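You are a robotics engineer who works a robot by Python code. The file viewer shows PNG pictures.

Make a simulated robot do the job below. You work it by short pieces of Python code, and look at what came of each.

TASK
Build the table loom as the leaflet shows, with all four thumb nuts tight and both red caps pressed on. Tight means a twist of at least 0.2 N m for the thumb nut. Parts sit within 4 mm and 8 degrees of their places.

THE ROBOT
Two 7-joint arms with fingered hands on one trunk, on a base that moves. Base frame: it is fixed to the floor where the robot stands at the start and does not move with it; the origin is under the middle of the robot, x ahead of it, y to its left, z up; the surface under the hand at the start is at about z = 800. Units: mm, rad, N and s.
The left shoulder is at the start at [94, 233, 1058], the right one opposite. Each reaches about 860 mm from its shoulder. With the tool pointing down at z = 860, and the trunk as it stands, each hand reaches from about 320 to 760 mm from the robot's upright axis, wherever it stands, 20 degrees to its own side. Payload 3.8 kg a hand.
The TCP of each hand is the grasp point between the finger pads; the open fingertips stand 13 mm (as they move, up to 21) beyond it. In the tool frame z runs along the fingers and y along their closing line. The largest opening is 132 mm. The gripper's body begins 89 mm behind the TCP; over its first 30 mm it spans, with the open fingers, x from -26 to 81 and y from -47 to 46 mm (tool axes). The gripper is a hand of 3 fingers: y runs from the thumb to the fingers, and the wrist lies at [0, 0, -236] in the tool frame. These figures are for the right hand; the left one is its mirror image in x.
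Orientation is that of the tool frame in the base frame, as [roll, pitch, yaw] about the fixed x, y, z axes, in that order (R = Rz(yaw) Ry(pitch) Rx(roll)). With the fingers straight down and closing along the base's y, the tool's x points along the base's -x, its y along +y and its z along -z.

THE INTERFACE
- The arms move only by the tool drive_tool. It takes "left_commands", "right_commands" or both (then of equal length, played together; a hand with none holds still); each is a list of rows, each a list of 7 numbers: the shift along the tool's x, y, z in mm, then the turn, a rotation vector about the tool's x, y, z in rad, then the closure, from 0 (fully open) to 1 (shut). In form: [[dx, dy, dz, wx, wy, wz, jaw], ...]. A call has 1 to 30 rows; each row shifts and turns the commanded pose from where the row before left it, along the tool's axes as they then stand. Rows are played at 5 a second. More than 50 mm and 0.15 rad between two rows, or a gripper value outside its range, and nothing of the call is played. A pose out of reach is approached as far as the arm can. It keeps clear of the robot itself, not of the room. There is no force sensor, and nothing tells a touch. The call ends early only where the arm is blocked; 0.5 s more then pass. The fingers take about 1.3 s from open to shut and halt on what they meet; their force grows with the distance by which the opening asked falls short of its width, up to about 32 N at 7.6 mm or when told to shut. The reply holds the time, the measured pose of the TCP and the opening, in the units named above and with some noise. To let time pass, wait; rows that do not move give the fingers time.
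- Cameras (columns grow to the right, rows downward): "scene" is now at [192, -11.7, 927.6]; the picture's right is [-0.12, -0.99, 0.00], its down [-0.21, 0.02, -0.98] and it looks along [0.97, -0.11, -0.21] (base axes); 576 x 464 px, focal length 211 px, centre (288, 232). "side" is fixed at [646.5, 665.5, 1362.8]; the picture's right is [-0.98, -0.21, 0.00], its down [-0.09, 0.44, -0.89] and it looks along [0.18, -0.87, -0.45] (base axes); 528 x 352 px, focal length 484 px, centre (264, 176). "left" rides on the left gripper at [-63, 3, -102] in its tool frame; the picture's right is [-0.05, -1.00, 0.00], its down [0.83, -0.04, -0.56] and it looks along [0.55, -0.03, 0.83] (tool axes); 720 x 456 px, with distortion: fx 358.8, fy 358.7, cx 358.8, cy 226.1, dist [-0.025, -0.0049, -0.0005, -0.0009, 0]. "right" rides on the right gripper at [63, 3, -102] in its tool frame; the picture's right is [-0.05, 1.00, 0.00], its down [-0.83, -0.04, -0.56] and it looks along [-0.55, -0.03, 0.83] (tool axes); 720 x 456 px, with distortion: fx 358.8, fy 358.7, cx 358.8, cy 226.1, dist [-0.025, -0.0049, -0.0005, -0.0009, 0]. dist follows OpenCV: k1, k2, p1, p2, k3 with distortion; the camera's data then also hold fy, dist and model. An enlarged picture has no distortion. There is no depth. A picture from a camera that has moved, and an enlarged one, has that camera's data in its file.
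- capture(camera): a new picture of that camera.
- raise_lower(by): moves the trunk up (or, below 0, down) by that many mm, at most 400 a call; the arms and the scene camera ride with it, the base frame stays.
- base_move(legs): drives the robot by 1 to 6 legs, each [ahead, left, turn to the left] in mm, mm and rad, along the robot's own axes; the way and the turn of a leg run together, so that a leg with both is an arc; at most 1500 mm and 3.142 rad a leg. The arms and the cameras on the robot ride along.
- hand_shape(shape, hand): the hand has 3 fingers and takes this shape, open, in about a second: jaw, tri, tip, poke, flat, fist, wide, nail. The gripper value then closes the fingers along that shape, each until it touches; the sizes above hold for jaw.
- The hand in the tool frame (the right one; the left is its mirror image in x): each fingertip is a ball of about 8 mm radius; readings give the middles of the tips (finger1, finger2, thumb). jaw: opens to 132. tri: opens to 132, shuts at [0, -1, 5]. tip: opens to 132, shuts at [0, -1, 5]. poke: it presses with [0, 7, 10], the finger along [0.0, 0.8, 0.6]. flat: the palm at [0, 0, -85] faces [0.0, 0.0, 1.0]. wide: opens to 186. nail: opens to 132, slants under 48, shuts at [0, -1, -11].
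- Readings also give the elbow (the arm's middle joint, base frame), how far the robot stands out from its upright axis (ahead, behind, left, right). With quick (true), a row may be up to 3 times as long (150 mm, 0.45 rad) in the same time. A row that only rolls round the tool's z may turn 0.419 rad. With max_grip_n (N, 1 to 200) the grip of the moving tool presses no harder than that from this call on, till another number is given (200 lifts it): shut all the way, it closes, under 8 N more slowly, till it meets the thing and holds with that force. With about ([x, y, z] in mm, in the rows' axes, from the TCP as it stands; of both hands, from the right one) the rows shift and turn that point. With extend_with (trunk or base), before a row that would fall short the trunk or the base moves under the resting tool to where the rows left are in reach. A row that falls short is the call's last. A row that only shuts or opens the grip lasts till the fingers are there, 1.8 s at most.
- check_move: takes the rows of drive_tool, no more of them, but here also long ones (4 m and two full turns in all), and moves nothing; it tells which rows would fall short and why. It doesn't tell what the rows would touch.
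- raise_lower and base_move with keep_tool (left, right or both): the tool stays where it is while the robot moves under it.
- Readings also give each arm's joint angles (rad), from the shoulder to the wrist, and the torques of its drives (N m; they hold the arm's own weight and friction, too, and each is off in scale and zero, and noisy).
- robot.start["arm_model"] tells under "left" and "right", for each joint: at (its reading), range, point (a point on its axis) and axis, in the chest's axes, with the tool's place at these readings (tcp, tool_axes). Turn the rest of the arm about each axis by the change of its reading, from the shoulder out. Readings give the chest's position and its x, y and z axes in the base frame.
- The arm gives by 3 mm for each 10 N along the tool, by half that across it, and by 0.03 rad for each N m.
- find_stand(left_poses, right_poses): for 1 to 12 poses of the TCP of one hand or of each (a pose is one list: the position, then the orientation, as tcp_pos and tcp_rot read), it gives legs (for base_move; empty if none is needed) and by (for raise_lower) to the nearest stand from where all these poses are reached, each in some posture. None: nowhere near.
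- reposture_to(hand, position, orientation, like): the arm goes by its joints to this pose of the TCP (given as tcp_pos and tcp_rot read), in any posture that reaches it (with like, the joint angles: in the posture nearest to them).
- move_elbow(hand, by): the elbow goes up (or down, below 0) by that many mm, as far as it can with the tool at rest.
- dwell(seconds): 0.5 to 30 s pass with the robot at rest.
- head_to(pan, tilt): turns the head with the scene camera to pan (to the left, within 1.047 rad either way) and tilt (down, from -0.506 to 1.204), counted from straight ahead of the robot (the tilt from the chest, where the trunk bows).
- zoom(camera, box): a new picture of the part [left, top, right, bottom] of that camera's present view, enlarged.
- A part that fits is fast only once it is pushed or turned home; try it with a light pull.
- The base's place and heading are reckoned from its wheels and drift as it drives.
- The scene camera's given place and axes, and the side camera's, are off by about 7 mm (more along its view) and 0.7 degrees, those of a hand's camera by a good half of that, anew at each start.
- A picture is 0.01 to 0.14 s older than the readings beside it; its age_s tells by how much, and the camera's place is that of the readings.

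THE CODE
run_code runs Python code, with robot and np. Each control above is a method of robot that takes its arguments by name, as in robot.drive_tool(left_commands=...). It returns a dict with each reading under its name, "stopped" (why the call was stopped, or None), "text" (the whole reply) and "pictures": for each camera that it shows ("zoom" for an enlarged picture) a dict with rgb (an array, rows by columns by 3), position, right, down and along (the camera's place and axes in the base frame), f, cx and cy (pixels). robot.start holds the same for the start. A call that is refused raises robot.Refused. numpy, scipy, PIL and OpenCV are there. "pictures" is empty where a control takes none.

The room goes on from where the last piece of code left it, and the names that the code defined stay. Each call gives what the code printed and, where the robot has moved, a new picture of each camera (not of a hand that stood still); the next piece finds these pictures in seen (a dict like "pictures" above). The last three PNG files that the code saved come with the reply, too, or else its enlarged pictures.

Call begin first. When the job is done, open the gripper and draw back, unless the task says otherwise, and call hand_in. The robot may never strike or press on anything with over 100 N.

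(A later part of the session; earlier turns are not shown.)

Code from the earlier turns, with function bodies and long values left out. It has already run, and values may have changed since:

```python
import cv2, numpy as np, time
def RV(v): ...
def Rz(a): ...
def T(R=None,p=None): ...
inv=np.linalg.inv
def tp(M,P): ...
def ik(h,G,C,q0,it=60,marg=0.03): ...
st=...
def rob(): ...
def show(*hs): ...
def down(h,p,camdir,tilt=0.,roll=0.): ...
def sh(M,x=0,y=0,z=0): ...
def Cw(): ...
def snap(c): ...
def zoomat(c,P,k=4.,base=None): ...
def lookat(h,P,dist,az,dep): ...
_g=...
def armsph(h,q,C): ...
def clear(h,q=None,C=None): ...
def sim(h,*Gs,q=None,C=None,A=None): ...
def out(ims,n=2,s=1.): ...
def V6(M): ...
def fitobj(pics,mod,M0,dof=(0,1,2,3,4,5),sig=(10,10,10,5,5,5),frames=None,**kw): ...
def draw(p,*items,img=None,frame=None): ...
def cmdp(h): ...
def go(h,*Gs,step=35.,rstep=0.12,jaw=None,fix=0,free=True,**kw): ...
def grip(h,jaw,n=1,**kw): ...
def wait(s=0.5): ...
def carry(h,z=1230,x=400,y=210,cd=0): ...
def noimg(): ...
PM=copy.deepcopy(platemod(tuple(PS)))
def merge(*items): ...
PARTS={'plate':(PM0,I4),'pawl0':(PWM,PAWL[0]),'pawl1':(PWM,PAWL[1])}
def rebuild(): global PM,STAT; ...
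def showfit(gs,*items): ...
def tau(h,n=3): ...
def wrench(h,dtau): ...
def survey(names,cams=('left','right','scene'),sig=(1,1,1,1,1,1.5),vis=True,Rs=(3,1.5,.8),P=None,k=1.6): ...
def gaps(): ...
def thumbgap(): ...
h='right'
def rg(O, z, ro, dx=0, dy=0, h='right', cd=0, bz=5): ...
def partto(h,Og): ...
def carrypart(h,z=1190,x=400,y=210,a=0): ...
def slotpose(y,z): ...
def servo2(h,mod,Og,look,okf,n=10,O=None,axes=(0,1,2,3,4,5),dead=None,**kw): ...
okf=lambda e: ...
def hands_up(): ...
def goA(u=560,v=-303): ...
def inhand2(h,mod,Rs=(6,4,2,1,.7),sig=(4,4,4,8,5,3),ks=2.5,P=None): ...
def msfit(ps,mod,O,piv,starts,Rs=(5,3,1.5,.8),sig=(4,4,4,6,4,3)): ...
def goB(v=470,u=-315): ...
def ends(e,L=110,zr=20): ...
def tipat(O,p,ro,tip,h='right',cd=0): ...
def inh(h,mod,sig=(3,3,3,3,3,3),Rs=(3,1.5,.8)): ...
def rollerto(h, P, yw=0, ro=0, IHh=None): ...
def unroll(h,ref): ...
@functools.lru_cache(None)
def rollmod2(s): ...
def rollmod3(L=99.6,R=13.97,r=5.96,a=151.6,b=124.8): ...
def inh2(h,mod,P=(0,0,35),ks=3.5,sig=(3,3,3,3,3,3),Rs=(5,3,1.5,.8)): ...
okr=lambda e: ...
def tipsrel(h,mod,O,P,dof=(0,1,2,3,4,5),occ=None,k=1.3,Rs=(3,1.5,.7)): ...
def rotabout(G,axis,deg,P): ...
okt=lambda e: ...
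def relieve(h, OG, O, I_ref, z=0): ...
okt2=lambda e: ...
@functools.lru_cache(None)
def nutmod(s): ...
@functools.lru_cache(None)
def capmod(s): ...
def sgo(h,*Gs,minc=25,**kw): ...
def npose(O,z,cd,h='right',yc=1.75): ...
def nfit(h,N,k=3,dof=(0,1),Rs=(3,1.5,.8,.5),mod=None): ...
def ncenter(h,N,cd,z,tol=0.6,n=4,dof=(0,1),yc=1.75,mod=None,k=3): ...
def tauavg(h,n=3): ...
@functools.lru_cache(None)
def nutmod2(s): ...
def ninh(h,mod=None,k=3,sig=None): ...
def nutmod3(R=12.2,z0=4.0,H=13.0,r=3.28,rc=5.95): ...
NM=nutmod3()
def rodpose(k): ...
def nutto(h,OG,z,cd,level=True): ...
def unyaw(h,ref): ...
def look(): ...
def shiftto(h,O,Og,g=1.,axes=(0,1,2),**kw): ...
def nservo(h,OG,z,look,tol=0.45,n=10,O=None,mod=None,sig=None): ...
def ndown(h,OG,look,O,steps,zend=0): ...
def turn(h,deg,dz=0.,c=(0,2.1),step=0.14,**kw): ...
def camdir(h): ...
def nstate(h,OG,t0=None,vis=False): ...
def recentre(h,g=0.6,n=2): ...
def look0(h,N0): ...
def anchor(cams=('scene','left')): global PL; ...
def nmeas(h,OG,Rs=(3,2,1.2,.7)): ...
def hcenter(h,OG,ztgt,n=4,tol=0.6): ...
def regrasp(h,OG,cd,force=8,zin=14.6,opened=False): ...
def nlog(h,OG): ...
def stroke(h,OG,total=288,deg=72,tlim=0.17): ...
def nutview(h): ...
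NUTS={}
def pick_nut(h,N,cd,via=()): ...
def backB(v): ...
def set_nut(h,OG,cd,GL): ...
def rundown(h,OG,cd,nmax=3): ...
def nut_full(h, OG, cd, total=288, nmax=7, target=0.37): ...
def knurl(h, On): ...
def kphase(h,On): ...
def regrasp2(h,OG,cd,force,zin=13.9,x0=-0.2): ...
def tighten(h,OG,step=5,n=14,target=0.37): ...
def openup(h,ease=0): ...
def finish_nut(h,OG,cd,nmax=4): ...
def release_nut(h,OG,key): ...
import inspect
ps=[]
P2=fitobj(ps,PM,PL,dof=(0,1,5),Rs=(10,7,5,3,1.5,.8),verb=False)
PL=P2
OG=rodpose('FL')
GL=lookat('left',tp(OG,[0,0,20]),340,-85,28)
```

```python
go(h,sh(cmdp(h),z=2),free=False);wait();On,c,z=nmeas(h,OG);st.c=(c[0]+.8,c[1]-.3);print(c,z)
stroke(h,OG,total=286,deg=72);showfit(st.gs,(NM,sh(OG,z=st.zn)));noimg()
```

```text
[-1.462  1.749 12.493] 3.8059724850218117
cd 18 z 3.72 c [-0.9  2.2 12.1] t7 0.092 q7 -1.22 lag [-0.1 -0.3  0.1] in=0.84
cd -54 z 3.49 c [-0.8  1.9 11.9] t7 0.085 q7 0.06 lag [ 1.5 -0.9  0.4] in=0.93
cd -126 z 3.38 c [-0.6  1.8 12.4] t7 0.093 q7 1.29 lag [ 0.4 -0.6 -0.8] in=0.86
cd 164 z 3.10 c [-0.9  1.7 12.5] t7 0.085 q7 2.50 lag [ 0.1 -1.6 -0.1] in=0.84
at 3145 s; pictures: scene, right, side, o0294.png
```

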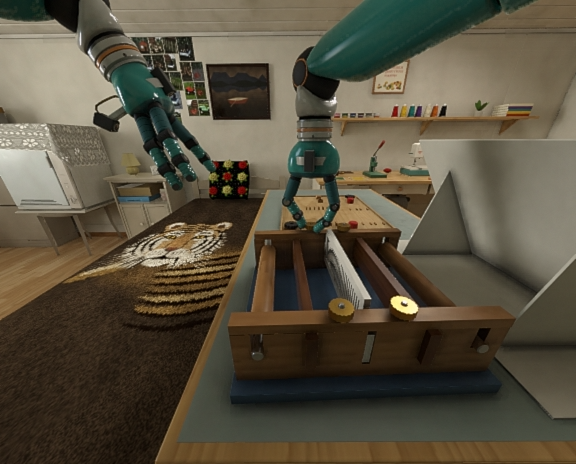

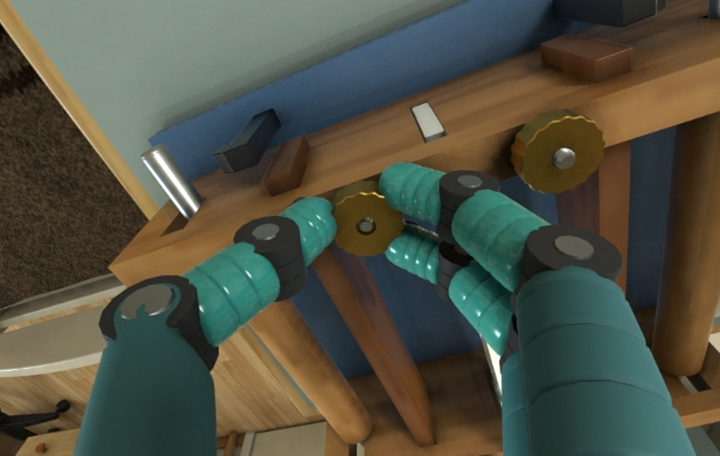

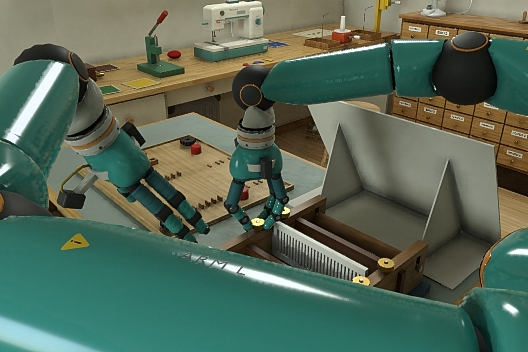

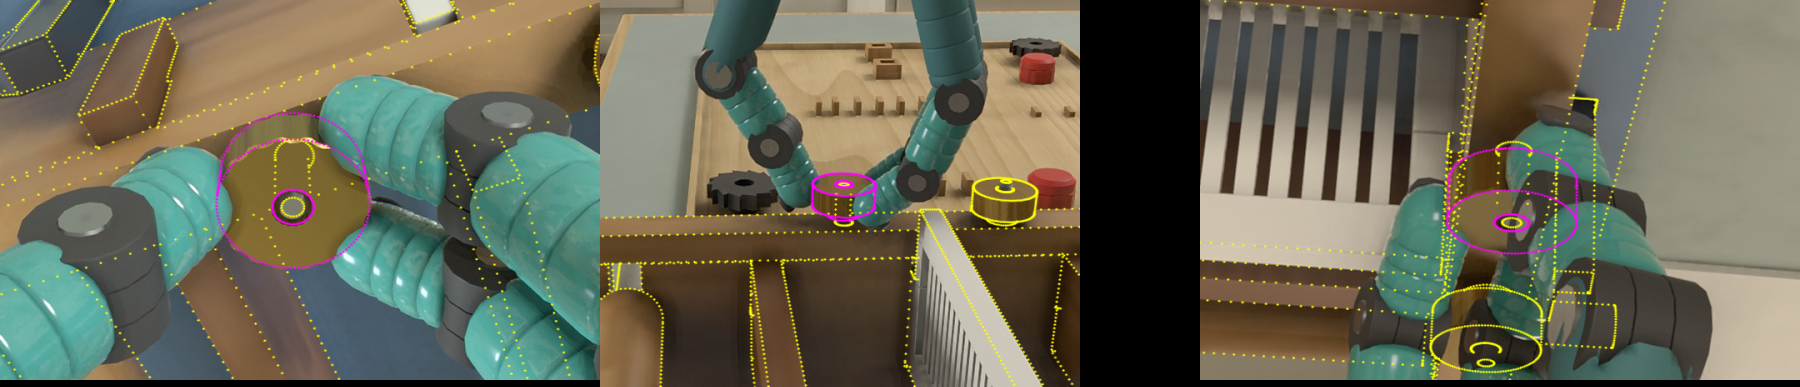

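```python
print(rundown(h,OG,92,3));showfit(st.gs,(NM,sh(OG,z=st.zn)));noimg()
```

```text
gripped cd 92 nut in hand [-0.6  2.3 13.8] z 3.03 t7open 0.062
cd -4 z 2.89 c [-0.6  2.4 13.9] t7 0.075 q7 -0.82 lag [0.8 0.4 0.9] in=0.79
cd -100 z 2.74 c [-0.1  2.8 14. ] t7 0.097 q7 0.86 lag [ 1.8  1.2 -0. ] in=0.88
cd 164 z 2.37 c [-0.5  2.2 14.3] t7 0.062 q7 2.50 lag [ 0.9 -0.2  0.2] in=0.87
gripped cd 92 nut in hand [-0.8  2.3 14.6] z 2.27 t7open 0.057
cd -4 z 2.14 c [-0.   2.2 14.5] t7 0.100 q7 -0.82 lag [-0.   1.7  0.5] in=0.80
cd -100 z 1.98 c [-0.7  1.9 14.5] t7 0.082 q7 0.85 lag [ 0.6 -0.  -1.3] in=0.83
cd 164 z 1.58 c [-0.9  2.5 14.9] t7 0.075 q7 2.50 lag [ 0.1  0.4 -0.8] in=0.77
gripped cd 92 nut in hand [-0.6  2.1 14.5] z 1.55 t7open 0.067
cd -4 z 1.35 c [-0.3  2.3 14.2] t7 0.087 q7 -0.83 lag [-0.1 -0.1 -0.7] in=0.80
cd -100 z 1.09 c [-0.2  2.3 14.3] t7 0.067 q7 0.85 lag [ 0.   0.3 -0.3] in=0.85
cd 164 z 0.74 c [-0.1  2.3 14.4] t7 0.073 q7 2.51 lag [ 0.1 -1.5  1.3] in=0.87
False
at 3267 s; pictures: scene, side, o0296.png
```

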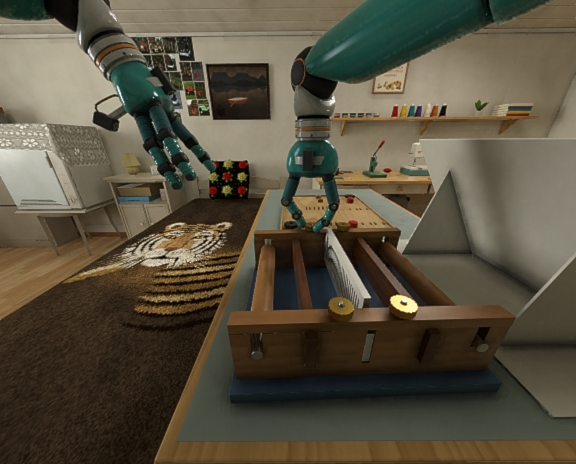

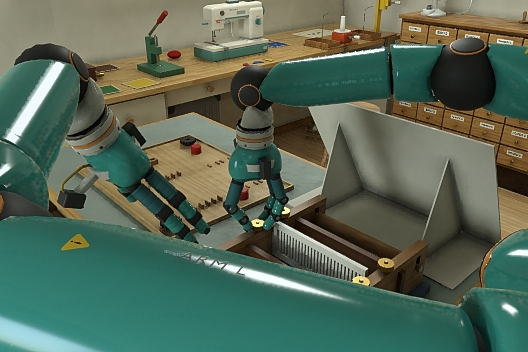

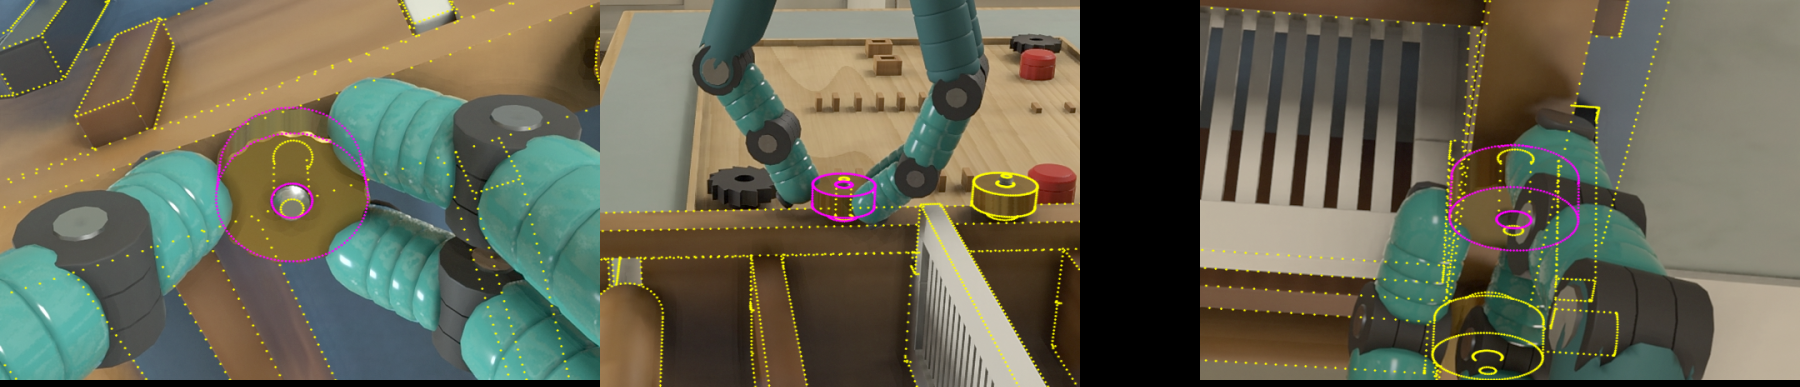

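```python
regrasp(h,OG,92,force=10)
for d in (96,72,48,36,36):
    turn(h,d,-d/360,c=st.c);t=nlog(h,OG)
    if t>0.15: break
    recentre(h,n=1,g=0.5)
noimg()
```

```text
gripped cd 92 nut in hand [-0.5  2.3 14.5] z 0.72 t7open 0.073
cd -4 z 0.58 c [ 0.1  2.3 14.5] t7 0.093 q7 -0.84 lag [-0.1  0.1 -0.3] in=0.74
cd -76 z 0.28 c [ 0.1  2.  14.3] t7 0.102 q7 0.44 lag [1.6 0.3 1.7] in=0.85
cd -124 z 0.17 c [ 0.1  2.5 14.3] t7 0.080 q7 1.28 lag [-0.2 -1.2 -0.2] in=0.84
cd -160 z 0.08 c [-0.1  2.9 15. ] t7 0.080 q7 1.89 lag [ 0.4 -0.4 -0.8] in=0.79
cd 164 z -0.04 c [ 0.2  2.8 15.2] t7 0.090 q7 2.51 lag [-0.4 -1.1  0.3] in=0.85
at 3316 s; pictures: scene, side
```

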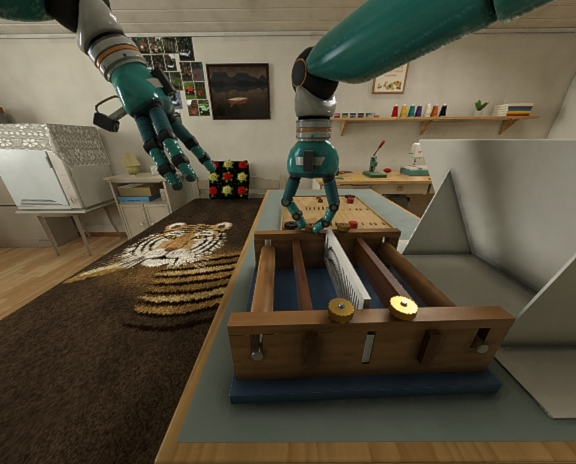

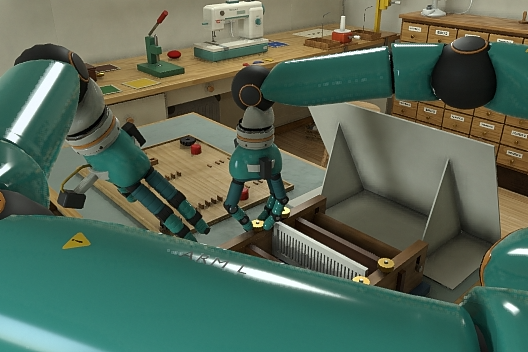

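```python
openup(h);ok=finish_nut(h,OG,92);print(ok);showfit(st.gs,(NM,sh(OG,z=st.zn)));noimg()
```

```text
gripped cd 92 [-0.1  2.3 13.4] t7open 0.062 knurl 17.5 (57)
cd 80 c [-0.5  2.4 13.8] t7 0.053 knurl 14.8 (25) lag [ 0.6 -0.4  0.5]
cd 68 c [-0.7  2.4 14.2] t7 0.077 knurl 4.0 (37) lag [ 0.6 -0.6  0.4]
cd 56 c [-0.2  2.4 13.5] t7 0.075 knurl 12.2 (34) lag [-0.4  0.3  2.4]
cd 44 c [-0.5  2.3 14. ] t7 0.082 knurl 1.1 (32) lag [-0.2  0.4  2.4]
cd 32 c [-0.7  2.5 14.5] t7 0.078 knurl 9.5 (43) lag [0.  0.7 1.2]
cd 20 c [-0.7  2.4 14. ] t7 0.083 knurl 17.4 (42) lag [0.4 0.7 1.5]
cd 8 c [-0.5  2.3 13.9] t7 0.092 knurl 5.7 (37) lag [0.7 0.4 2.4]
cd -4 c [-0.4  2.4 13.9] t7 0.117 knurl 14.4 (42) lag [0.8 0.3 2.4]
cd -16 c [-0.6  2.6 14.1] t7 0.142 knurl 3.6 (35) lag [-0.4  0.4  0.7]
cd -28 c [-0.3  2.6 13.8] t7 0.185 knurl 12.3 (34) lag [-0.1  0.3  0.9]
cd -40 c [-0.4  2.5 13.8] t7 0.185 knurl 1.3 (36) lag [-0.7 -0.1  0.3]
cd -52 c [-0.7  2.6 13.9] t7 0.238 knurl 1.6 (14) lag [ 0.9 -1.8  1. ]
cd -64 c [-0.7  2.4 13.9] t7 0.272 knurl 0.6 (36) lag [ 0.7 -1.9  1. ]
cd -76 c [-0.8  2.9 14.1] t7 0.293 knurl 10.2 (33) lag [ 1.5 -0.7  2.4]
cd -88 c [-0.7  2.8 14. ] t7 0.327 knurl 0.8 (26) lag [ 1.5 -0.9  2.4]
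cd -100 c [-0.9  2.8 14.1] t7 0.362 knurl 10.8 (32) lag [0.7 0.3 2. ]
cd -112 c [-0.9  2.9 14.2] t7 0.413 knurl 19.9 (33) lag [ 0.8 -0.7  1.9]
cd -124 c [-1.   3.1 14.4] t7 0.452 knurl 10.3 (31) lag [ 1.3 -0.6  0.9]
True
at 3406 s; pictures: scene, right, side, o0299.png
```

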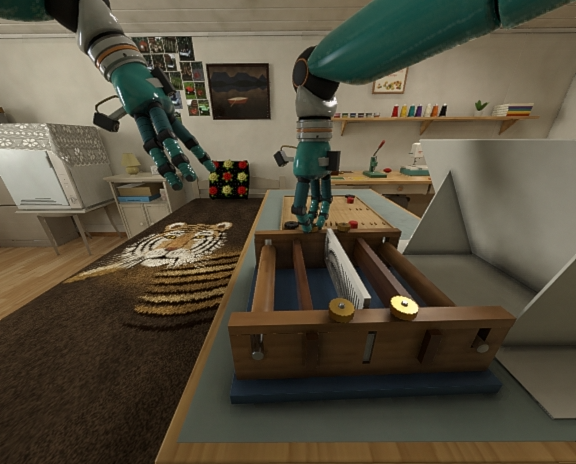

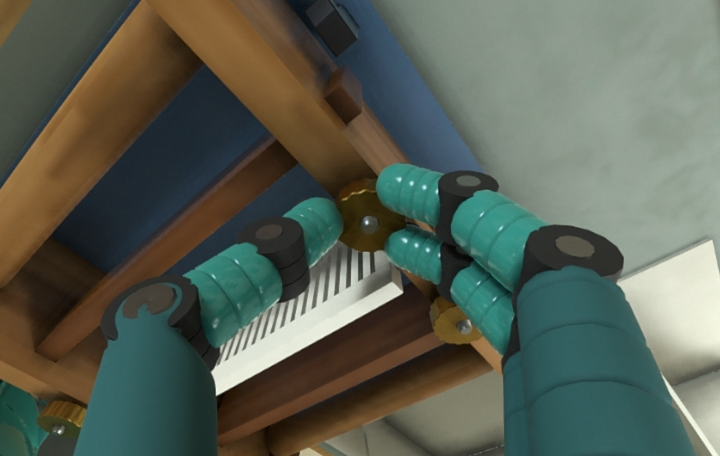

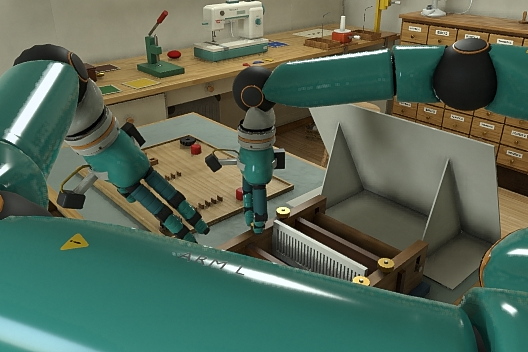

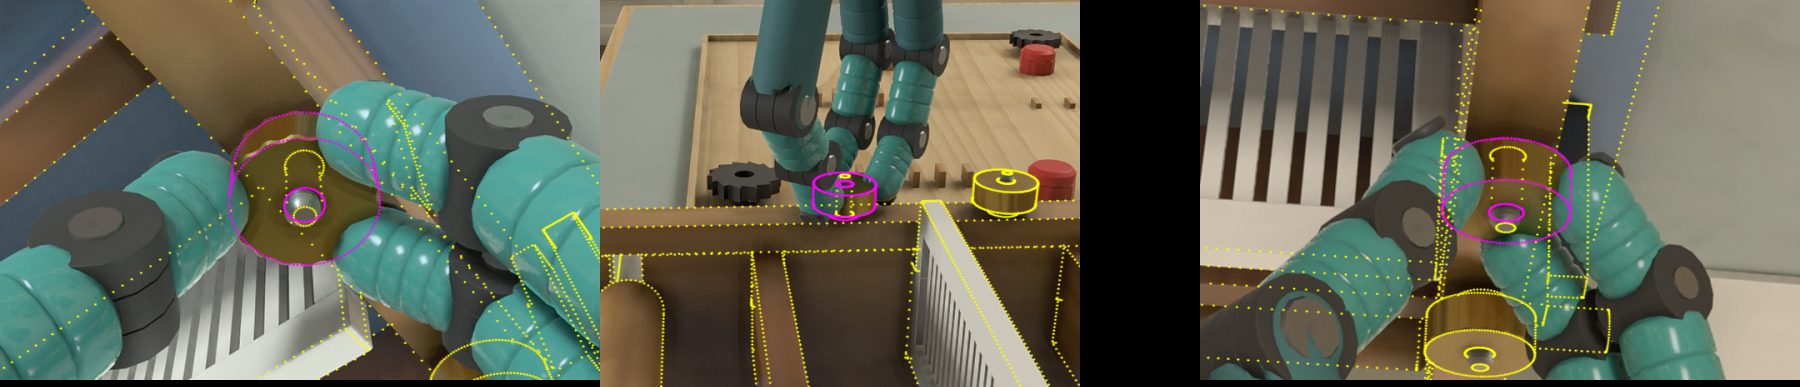

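```python
release_nut(h,OG,'FL');print(NUTS);go('left',sh(cmdp('left'),z=80,y=40));anchor();show();noimg()
```

```text
held 0.443 eased 0.133 open 0.048 z -0.24 (213, 0.15013394476612474, 0.8169014084507042) knurl 11.1 (40)
{'NL': (np.float64(0.4611111111111111), np.float64(0.06222222222222223), np.float64(-0.1395971655433641)), 'FR': (np.float64(0.45499999999999996), np.float64(0.06166666666666667), np.float64(-0.17127672222716228)), 'NR': (np.float64(0.44166666666666665), np.float64(0.058333333333333334), np.float64(-0.12417484535569656)), 'FL': (np.float64(0.44333333333333336), np.float64(0.04833333333333333), np.float64(-0.24219458940785898))}
anchor [ 0.76 -0.3  -0.07] n=2417 med=0.68 in=0.25
robot [-313.  480.] 0.6 chest z 1179.2 out [664.0, 280.0, 478.0, 304.0] t 3422.5
left [ 258.4  676.1 1102.1] x [ 0.076 -0.876  0.477] z [ 0.042 -0.475 -0.879] w 131.8 q [ 1.64  1.02 -1.09  1.13  2.02 -1.52 -2.54] elb [ -22.  892. 1242.]
right [ 284.   436.8 1022.3] x [-0.61   0.793  0.001] z [ 0.004  0.004 -1.   ] w 27.6 q [ 1.86  0.4  -1.44  0.7   1.79 -1.59  0.02] elb [  31.  271. 1244.]
at 3422 s; pictures: scene, right, left, side
```

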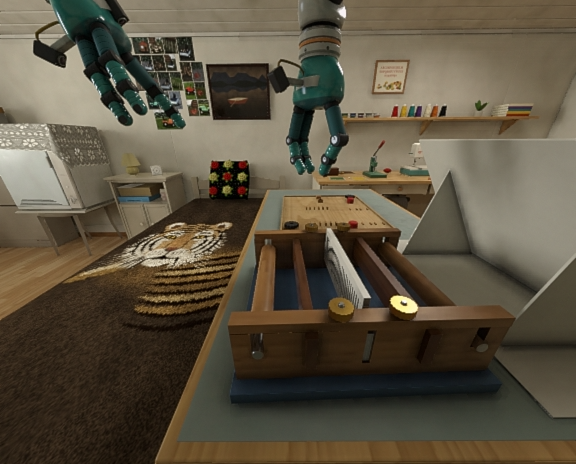

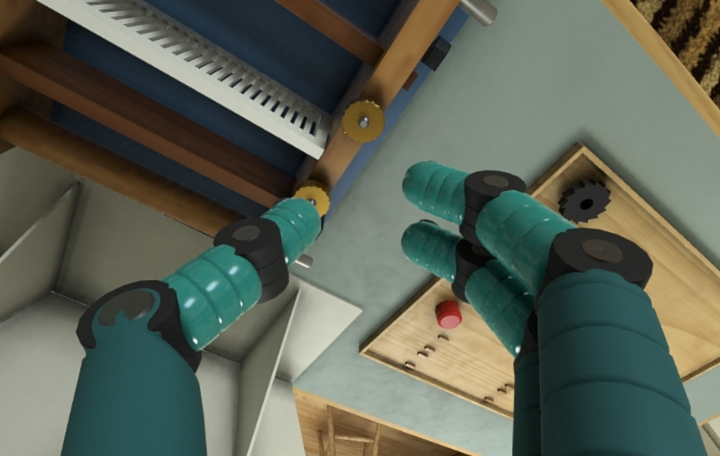

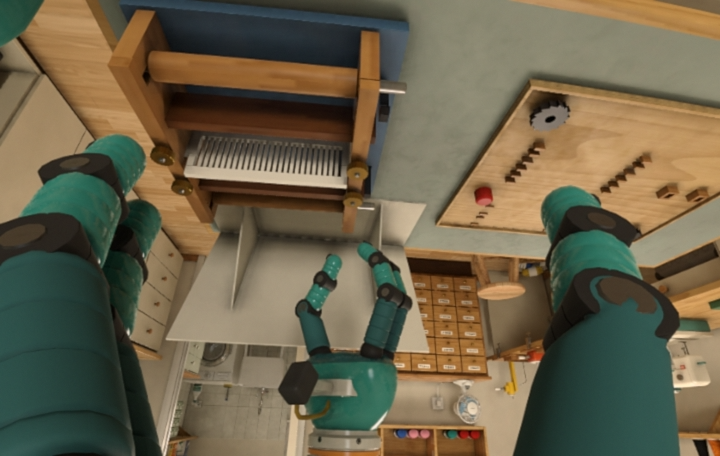

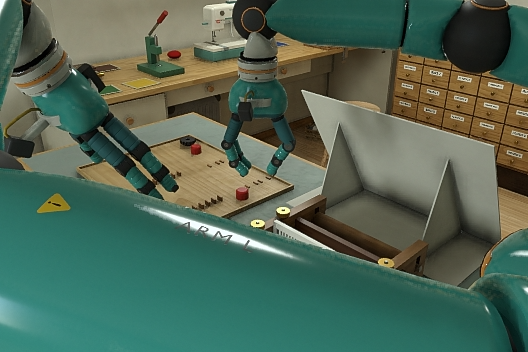

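```python
import types
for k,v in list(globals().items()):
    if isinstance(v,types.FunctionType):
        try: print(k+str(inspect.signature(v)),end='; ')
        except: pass
print()
am=robot.start['arm_model']['right'];print(type(am), am if not isinstance(am,dict) else {k:am[k] for k in am})
print(st.r['text'])
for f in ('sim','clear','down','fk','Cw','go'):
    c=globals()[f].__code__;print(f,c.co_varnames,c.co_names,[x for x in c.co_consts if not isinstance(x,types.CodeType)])
noimg()
```

```text
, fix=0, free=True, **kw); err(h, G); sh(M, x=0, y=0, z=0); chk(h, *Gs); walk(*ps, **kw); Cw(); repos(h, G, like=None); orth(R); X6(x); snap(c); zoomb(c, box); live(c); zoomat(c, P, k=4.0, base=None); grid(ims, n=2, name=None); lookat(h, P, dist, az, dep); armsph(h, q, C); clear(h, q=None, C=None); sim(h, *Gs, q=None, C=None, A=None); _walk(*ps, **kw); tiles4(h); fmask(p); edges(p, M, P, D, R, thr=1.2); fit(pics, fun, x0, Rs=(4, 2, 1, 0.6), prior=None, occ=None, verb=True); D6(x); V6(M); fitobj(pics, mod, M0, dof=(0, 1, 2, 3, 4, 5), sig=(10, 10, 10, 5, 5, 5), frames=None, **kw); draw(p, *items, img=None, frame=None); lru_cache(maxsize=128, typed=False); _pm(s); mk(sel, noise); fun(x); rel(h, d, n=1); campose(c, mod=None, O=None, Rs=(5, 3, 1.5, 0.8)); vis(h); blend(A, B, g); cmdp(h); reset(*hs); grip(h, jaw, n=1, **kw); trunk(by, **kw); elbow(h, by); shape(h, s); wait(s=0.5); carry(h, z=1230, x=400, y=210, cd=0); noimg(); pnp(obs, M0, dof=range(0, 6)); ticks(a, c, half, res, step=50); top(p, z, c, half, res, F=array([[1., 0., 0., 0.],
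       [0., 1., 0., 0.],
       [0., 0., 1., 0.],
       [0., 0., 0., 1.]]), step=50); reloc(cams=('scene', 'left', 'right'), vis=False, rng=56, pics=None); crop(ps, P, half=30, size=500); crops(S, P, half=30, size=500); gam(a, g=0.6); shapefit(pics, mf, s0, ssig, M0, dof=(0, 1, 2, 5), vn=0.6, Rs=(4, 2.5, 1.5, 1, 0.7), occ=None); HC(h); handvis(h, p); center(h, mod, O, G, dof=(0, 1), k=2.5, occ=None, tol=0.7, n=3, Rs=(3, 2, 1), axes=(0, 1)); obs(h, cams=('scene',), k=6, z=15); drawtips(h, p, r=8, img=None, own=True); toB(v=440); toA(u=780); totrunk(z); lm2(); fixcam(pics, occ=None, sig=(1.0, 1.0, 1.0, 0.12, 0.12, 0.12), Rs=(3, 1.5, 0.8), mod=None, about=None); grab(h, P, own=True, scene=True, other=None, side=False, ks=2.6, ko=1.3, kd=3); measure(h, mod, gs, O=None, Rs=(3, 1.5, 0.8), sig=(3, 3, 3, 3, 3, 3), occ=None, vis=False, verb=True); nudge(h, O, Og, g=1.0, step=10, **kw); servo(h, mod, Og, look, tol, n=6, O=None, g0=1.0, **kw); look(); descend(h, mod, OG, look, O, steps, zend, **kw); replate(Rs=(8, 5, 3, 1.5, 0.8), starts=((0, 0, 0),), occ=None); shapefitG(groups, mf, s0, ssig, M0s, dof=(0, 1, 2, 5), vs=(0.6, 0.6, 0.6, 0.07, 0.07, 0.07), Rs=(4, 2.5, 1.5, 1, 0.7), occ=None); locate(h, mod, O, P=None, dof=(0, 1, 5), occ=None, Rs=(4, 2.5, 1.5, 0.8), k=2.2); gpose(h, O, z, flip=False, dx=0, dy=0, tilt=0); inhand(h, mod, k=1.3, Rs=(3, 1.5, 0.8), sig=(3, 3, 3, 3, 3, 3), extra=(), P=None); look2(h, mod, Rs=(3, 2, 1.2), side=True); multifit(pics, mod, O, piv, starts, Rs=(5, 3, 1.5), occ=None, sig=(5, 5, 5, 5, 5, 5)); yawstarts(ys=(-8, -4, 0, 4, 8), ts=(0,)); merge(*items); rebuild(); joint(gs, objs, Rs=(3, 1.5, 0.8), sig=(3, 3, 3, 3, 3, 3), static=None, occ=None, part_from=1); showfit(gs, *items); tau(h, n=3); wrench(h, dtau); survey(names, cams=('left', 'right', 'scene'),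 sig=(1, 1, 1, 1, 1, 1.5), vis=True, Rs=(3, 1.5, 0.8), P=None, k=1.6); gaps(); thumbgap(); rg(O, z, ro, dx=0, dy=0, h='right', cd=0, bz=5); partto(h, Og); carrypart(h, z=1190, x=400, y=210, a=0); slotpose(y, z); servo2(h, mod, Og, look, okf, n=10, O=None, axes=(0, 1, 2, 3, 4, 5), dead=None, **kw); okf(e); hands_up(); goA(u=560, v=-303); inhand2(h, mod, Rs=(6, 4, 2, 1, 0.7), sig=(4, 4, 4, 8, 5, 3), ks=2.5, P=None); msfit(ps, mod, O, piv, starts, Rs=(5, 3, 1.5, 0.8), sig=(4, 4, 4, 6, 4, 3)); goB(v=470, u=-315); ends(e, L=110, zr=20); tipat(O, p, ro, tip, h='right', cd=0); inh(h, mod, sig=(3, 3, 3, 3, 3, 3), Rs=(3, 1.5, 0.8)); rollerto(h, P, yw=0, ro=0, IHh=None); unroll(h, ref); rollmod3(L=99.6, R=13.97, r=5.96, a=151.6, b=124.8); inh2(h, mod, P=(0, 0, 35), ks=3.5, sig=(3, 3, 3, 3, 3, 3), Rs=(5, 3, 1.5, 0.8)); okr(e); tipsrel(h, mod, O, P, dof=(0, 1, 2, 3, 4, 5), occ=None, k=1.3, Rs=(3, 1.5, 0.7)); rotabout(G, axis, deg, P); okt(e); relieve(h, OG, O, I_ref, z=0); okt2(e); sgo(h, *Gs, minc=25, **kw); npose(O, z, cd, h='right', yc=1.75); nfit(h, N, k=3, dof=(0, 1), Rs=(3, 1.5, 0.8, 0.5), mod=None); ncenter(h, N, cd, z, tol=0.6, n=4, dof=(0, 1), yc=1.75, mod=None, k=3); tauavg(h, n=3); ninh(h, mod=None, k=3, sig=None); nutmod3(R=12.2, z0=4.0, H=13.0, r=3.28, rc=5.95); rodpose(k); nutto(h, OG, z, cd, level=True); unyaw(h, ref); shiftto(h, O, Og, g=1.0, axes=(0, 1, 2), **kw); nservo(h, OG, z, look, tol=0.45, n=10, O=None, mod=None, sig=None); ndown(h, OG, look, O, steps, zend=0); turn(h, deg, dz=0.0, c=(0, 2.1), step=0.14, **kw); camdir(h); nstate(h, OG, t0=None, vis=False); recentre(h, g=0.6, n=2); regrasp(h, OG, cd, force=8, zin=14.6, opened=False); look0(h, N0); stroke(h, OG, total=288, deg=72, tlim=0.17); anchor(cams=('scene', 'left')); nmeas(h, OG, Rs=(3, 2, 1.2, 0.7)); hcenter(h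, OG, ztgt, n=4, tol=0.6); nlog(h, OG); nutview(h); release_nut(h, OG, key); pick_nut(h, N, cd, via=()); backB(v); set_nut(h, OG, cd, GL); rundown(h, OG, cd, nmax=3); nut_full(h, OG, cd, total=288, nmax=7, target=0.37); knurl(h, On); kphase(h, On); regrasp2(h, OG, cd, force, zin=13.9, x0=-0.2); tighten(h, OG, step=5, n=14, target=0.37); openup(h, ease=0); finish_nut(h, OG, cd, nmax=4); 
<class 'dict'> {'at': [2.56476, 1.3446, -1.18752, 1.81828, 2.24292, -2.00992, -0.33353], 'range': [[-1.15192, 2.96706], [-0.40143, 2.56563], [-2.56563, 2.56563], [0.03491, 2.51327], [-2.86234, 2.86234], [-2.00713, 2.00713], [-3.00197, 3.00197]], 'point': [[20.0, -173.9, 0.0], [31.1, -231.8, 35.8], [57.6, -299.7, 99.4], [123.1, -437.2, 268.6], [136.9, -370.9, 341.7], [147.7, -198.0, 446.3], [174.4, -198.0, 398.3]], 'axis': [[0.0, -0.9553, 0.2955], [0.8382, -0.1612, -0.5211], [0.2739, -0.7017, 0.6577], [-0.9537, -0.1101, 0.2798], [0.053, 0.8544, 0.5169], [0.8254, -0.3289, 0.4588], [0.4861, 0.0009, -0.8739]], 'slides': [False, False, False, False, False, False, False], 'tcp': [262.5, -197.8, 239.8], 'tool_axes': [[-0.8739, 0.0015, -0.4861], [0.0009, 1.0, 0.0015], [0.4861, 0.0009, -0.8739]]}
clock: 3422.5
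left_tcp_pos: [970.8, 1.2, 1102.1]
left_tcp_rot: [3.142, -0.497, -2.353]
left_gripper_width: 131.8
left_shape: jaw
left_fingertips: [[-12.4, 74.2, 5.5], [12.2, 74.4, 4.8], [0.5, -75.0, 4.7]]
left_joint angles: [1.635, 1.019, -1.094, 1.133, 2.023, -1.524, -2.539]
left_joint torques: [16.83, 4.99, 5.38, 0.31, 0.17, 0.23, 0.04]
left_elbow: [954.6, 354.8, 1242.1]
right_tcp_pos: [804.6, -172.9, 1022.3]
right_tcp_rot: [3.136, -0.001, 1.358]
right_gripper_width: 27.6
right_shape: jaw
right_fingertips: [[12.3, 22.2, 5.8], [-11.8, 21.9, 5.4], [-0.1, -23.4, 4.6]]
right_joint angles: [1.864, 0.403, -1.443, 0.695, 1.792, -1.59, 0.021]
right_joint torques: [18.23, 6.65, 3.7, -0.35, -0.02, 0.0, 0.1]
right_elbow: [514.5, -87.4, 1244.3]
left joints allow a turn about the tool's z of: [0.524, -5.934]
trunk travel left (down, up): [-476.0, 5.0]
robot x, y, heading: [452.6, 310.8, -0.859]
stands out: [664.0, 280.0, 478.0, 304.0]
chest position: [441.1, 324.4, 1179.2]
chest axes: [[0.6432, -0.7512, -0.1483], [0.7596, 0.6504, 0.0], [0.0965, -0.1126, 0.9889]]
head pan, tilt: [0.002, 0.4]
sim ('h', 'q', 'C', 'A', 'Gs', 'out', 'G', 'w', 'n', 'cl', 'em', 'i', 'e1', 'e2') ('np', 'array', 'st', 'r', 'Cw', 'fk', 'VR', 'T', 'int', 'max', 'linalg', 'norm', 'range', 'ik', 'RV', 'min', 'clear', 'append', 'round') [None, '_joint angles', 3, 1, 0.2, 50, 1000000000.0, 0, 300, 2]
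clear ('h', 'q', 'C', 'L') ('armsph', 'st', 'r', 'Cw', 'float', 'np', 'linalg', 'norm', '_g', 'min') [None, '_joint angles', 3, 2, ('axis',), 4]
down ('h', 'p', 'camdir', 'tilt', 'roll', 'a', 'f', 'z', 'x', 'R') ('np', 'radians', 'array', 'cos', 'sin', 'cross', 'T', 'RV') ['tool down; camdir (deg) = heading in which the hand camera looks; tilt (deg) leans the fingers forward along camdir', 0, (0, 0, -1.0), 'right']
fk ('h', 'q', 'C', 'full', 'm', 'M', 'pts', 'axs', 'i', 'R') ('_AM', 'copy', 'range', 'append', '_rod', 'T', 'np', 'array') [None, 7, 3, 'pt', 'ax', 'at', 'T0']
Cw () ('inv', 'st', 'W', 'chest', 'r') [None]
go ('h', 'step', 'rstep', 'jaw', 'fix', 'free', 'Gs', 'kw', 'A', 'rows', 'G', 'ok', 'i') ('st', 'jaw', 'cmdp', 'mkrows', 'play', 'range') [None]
at 3422 s; pictures: none, as the robot has not moved
```

```python
print(robot.start['chest position'],robot.start['chest axes'],robot.start['trunk travel left (down, up)'])
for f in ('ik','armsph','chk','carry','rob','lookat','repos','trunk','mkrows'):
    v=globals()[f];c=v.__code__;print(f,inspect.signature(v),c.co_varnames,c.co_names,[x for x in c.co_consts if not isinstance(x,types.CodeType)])
print(_g.shape if hasattr(_g,'shape') else _g, (_g.min(0),_g.max(0)) if hasattr(_g,'shape') else '')
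print(inv(rob())@Cw())
S_=armsph(h,st.r[h+'_joint angles'],Cw());print(np.round(S_,0))
noimg()
```

```text
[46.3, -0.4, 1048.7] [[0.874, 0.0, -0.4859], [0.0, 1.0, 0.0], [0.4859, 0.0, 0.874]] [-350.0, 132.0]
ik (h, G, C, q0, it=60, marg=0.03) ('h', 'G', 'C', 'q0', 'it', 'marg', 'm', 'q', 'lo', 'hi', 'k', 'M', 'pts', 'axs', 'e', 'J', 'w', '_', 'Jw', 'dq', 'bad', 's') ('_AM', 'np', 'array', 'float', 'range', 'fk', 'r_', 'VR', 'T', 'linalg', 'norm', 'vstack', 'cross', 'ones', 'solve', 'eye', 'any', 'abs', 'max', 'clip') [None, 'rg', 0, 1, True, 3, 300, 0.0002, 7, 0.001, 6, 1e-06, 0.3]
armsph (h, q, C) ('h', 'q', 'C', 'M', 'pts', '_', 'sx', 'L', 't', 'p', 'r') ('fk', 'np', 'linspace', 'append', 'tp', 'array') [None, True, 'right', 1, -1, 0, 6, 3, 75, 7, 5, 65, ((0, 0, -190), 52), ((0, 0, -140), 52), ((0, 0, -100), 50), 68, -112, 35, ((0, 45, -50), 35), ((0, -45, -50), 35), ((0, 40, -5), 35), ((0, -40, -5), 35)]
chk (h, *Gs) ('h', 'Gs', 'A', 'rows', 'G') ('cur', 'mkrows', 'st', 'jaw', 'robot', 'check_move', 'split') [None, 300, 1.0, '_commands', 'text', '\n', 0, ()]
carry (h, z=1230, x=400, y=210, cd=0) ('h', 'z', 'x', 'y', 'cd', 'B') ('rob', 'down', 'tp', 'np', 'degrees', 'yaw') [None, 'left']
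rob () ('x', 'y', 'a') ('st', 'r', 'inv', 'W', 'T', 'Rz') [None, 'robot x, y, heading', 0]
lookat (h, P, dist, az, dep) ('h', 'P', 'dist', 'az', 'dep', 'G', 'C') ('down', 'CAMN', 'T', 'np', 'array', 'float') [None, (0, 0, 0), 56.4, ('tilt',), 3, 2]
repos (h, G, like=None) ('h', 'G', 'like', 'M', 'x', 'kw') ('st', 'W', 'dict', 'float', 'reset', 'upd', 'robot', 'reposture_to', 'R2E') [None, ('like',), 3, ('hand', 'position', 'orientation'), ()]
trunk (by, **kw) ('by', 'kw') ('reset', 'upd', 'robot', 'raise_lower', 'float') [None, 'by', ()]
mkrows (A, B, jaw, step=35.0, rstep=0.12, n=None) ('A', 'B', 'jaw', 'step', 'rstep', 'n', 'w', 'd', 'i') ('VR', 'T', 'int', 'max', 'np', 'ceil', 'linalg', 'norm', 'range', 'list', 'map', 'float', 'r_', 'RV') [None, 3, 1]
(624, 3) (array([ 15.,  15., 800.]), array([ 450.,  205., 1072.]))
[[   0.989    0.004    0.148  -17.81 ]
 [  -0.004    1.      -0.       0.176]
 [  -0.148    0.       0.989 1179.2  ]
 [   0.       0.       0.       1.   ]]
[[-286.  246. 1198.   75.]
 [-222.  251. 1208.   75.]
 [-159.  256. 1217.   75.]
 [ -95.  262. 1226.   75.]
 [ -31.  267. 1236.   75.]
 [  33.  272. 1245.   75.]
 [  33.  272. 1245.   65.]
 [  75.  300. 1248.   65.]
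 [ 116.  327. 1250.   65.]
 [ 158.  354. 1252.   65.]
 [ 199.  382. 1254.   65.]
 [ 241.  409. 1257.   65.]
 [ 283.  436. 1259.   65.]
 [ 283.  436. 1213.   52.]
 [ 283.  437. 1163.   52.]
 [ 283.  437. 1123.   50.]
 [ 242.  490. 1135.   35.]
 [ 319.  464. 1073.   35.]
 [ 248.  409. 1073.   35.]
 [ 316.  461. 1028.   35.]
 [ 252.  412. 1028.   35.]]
at 3422 s; pictures: none, as the robot has not moved
```

```python
def chestat(u,v,hd,z):
    t=(1179.2-z)/(1179.2-1048.7);th=np.radians(8.5+t*(29.07-8.5));x=-17.8+t*64.1
    return T(Rz(np.radians(hd)),[u,v,0])@T(RV([0,th,0]),[x,0,z])
def pinframe(k,x=151.6):
    # frame on the roller's axis: z along the pin (outward), x up
    R=PL@PARTS[k][1];ax=R[:3,0]/np.linalg.norm(R[:3,0])
    up=np.array([0,0,1.]);up=up-ax*(up@ax);up/=np.linalg.norm(up)
    return T(np.column_stack([up,np.cross(ax,up),ax]),tp(R,[x,0,0]))
def axpose(F,d,phi,psi):
    a=-F[:3,2];n=np.cos(np.radians(psi))*F[:3,0]+np.sin(np.radians(psi))*F[:3,1];p=np.radians(phi)
    z=a*np.cos(p)-n*np.sin(p);x=n*np.cos(p)+a*np.sin(p)
    return T(np.column_stack([x,np.cross(z,x),z]),F[:3,3]-a*d)
print(PARTS['roll1'][1].round(3),pinframe('roll1').round(3),pinframe('roll2').round(3),sep='\n')
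rng_=np.random.default_rng(0);RG=np.array(am['range'])
def sols(G,C,n=12):
    o=[]
    for i in range(n):
        q0=RG[:,0]+rng_.random(7)*(RG[:,1]-RG[:,0]) if i else np.array([1.7,0.5,-1.4,0.8,1.0,-1.4,0])
        r=ik('right',G,C,q0)
        if r[1]<0.5:
            q=r[0];S=armsph('right',q,C);o.append((q,min(np.minimum(q-RG[:,0],RG[:,1]-q)),clear('right',q,C),(S[:13,2]-S[:13,3]).min(),S[5,:3]))
    return o
print(ik('right',cmdp(h),Cw(),np.array(st.r[h+'_joint angles'])))
for k in ('roll1','roll2'):
  for (u,hd,z) in ((520,135,1049),(520,135,1110),(540,150,1049),(540,150,1110),(600,135,1049),(450,135,1049)):
    for psi in (0,30):
        o=sols(axpose(pinframe(k),0,15,psi),chestat(u,-298,hd,z));o.sort(key=lambda r:-min(r[1],0.3)*100-min(r[2],60)-r[3]*0.2)
        print(k,u,hd,z,psi,len(o),*( (o[0][0].round(2),'marg %.2f clr %.0f low %.0f'%o[0][1:4],o[0][4].round(0)) if o else ()))
noimg()
```

```text
[[   1.      -0.008   -0.001   -1.055]
 [   0.008    1.      -0.    -118.195]
 [   0.001   -0.       1.      45.869]
 [   0.       0.       0.       1.   ]]
[[ -0.001   0.04    0.999 331.604]
 [ -0.     -0.999   0.04  289.544]
 [  1.      0.      0.001 865.327]
 [  0.      0.      0.      1.   ]]
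[[ -0.001   0.037   0.999 325.46 ]
 [ -0.     -0.999   0.037 525.037]
 [  1.     -0.      0.001 865.85 ]
 [  0.      0.      0.      1.   ]]
(array([ 1.864,  0.397, -1.442,  0.674,  1.794, -1.595,  0.008]), np.float64(0.0021730856386261792), np.float64(5.635866599794229e-06))
roll1 520 135 1049 0 10 [-0.62  2.15  0.43  1.87  1.19  0.65  1.97] marg 0.42 clr 28 low 862 [ 744.  207. 1144.]
roll1 520 135 1049 30 8 [ 0.46  1.74 -0.43  2.06  1.21  0.28  1.25] marg 0.46 clr 22 low 853 [ 813.  197. 1064.]
roll1 520 135 1110 0 9 [ 0.4   1.2  -0.25  1.75  2.37 -0.47  0.26] marg 0.49 clr 28 low 862 [818. 156. 974.]
roll1 520 135 1110 30 8 [ 0.76  1.53 -0.97  1.87  1.08  0.33  1.26] marg 0.64 clr 22 low 853 [ 803.  195. 1078.]
roll1 540 150 1049 0 10 [-0.27  1.19  0.56  2.03  2.4  -0.42  0.37] marg 0.47 clr 28 low 862 [827. 169. 963.]
roll1 540 150 1049 30 9 [ 1.01  2.13 -1.45  2.18  1.5   0.77  1.06] marg 0.33 clr 22 low 853 [ 717.  219. 1169.]
roll1 540 150 1110 0 11 [ 1.34  1.85 -1.93  1.91  1.21  0.74  1.77] marg 0.61 clr 28 low 862 [ 716.  236. 1174.]
roll1 540 150 1110 30 11 [ 0.17  1.81 -0.69  1.98  1.49  0.66  0.99] marg 0.53 clr 22 low 853 [ 745.  230. 1151.]
roll1 600 135 1049 0 8 [ 1.54  1.63 -1.47  1.9   0.95  0.29  2.09] marg 0.62 clr 28 low 862 [ 813.  237. 1073.]
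roll1 600 135 1049 30 8 [ 0.71  1.36 -0.39  1.97  1.34 -0.14  0.96] marg 0.54 clr 22 low 853 [852. 209. 953.]
roll1 450 135 1049 0 7 [-0.13  1.53  0.28  1.95 -0.09  0.46  2.94] marg 0.06 clr 28 low 862 [ 801.  152. 1026.]
roll1 450 135 1049 30 9 [ 1.31  2.   -1.55  2.11  1.15  0.61  1.29] marg 0.40 clr 22 low 853 [ 747.  178. 1134.]
roll2 520 135 1049 0 5 [ 1.31  0.94  0.34  0.48  1.66 -1.42  0.09] marg 0.45 clr 89 low 862 [606. 239. 941.]
roll2 520 135 1049 30 5 [ 1.08  1.18 -0.33  0.85  2.49 -0.94 -0.42] marg 0.37 clr 138 low 854 [685. 235. 943.]
roll2 520 135 1110 0 0
roll2 520 135 1110 30 0
roll2 540 150 1049 0 7 [ 1.56  1.62 -2.02  0.8  -2.32 -1.21 -0.5 ] marg 0.54 clr 77 low 862 [ 615.  274. 1062.]
roll2 540 150 1049 30 8 [ 0.68  1.68 -0.76  1.04  0.5   0.87  2.18] marg 0.82 clr 117 low 854 [ 680.  262. 1043.]
roll2 540 150 1110 0 0
roll2 540 150 1110 30 11 [ 0.72  0.88  0.71  0.74  1.64 -1.26 -0.41] marg 0.70 clr 94 low 854 [616. 211. 932.]
roll2 600 135 1049 0 0
roll2 600 135 1049 30 6 [ 1.29  1.02 -0.35  0.7   2.3  -0.92 -0.38] marg 0.56 clr 174 low 854 [694. 239. 939.]
roll2 450 135 1049 0 6 [ 1.17  1.23 -0.38  0.56  2.54 -1.31 -0.02] marg 0.32 clr 65 low 862 [610. 242. 964.]
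roll2 450 135 1049 30 9 [ 0.89  1.16  0.03  0.88  2.3  -1.09 -0.37] marg 0.57 clr 89 low 848 [650. 220. 923.]
at 3422 s; pictures: none, as the robot has not moved
```

```python
print(sim(h,sh(cmdp(h),z=110),carry(h)));grip(h,0.5)
goA(u=600);noimg()
```

```text
[(np.float64(2.6), 144, array([ 2.06,  0.23, -1.44,  0.19,  1.82, -1.81, -0.24])), (np.float64(0.1), 136, array([ 2.03,  1.21, -1.16,  1.67,  2.07, -1.94, -0.54]))]
reloc dx 17.7 dy -19.2 da -0.93 n=605 med=1.56 in=0.12 peak 1.94
robot [ 583. -410.] 91.0 chest z 1176.9 out [452.0, 280.0, 501.0, 497.0] t 3453.2
left [ 365.1  -15.  1229.7] x [-0.017  1.     0.001] z [ 0.     0.001 -1.   ] w 131.8 q [ 2.15  1.25 -1.3   1.69  2.12 -1.89 -0.57] elb [ 148. -188. 1359.]
right [ 782.5   -6.3 1230.7] x [ 0.023 -1.    -0.004] z [ 0.002  0.004 -1.   ] w 65.6 q [ 2.17  1.24 -1.33  1.68  2.13 -1.87 -0.57] elb [1006. -176. 1364.]
reloc dx 1.4 dy 0.6 da 0.36 n=480 med=1.42 in=0.15 peak 1.27
robot [ 597. -300.] 89.4 chest z 1176.6 out [459.0, 280.0, 500.0, 499.0] t 3454.3
left [ 389.5  107.6 1230.4] x [ 0.005  1.    -0.004] z [-0.001 -0.004 -1.   ] w 131.8 q [ 2.15  1.25 -1.3   1.68  2.12 -1.89 -0.57] elb [ 170.  -68. 1358.]
right [ 805.8  105.8 1229.4] x [-0.004 -1.     0.   ] z [-0.003  0.    -1.   ] w 65.6 q [ 2.17  1.24 -1.33  1.68  2.13 -1.87 -0.57] elb [1029.  -72. 1365.]
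at 3454 s; pictures: scene, right, left, side, o0305.png, o0306.png
```

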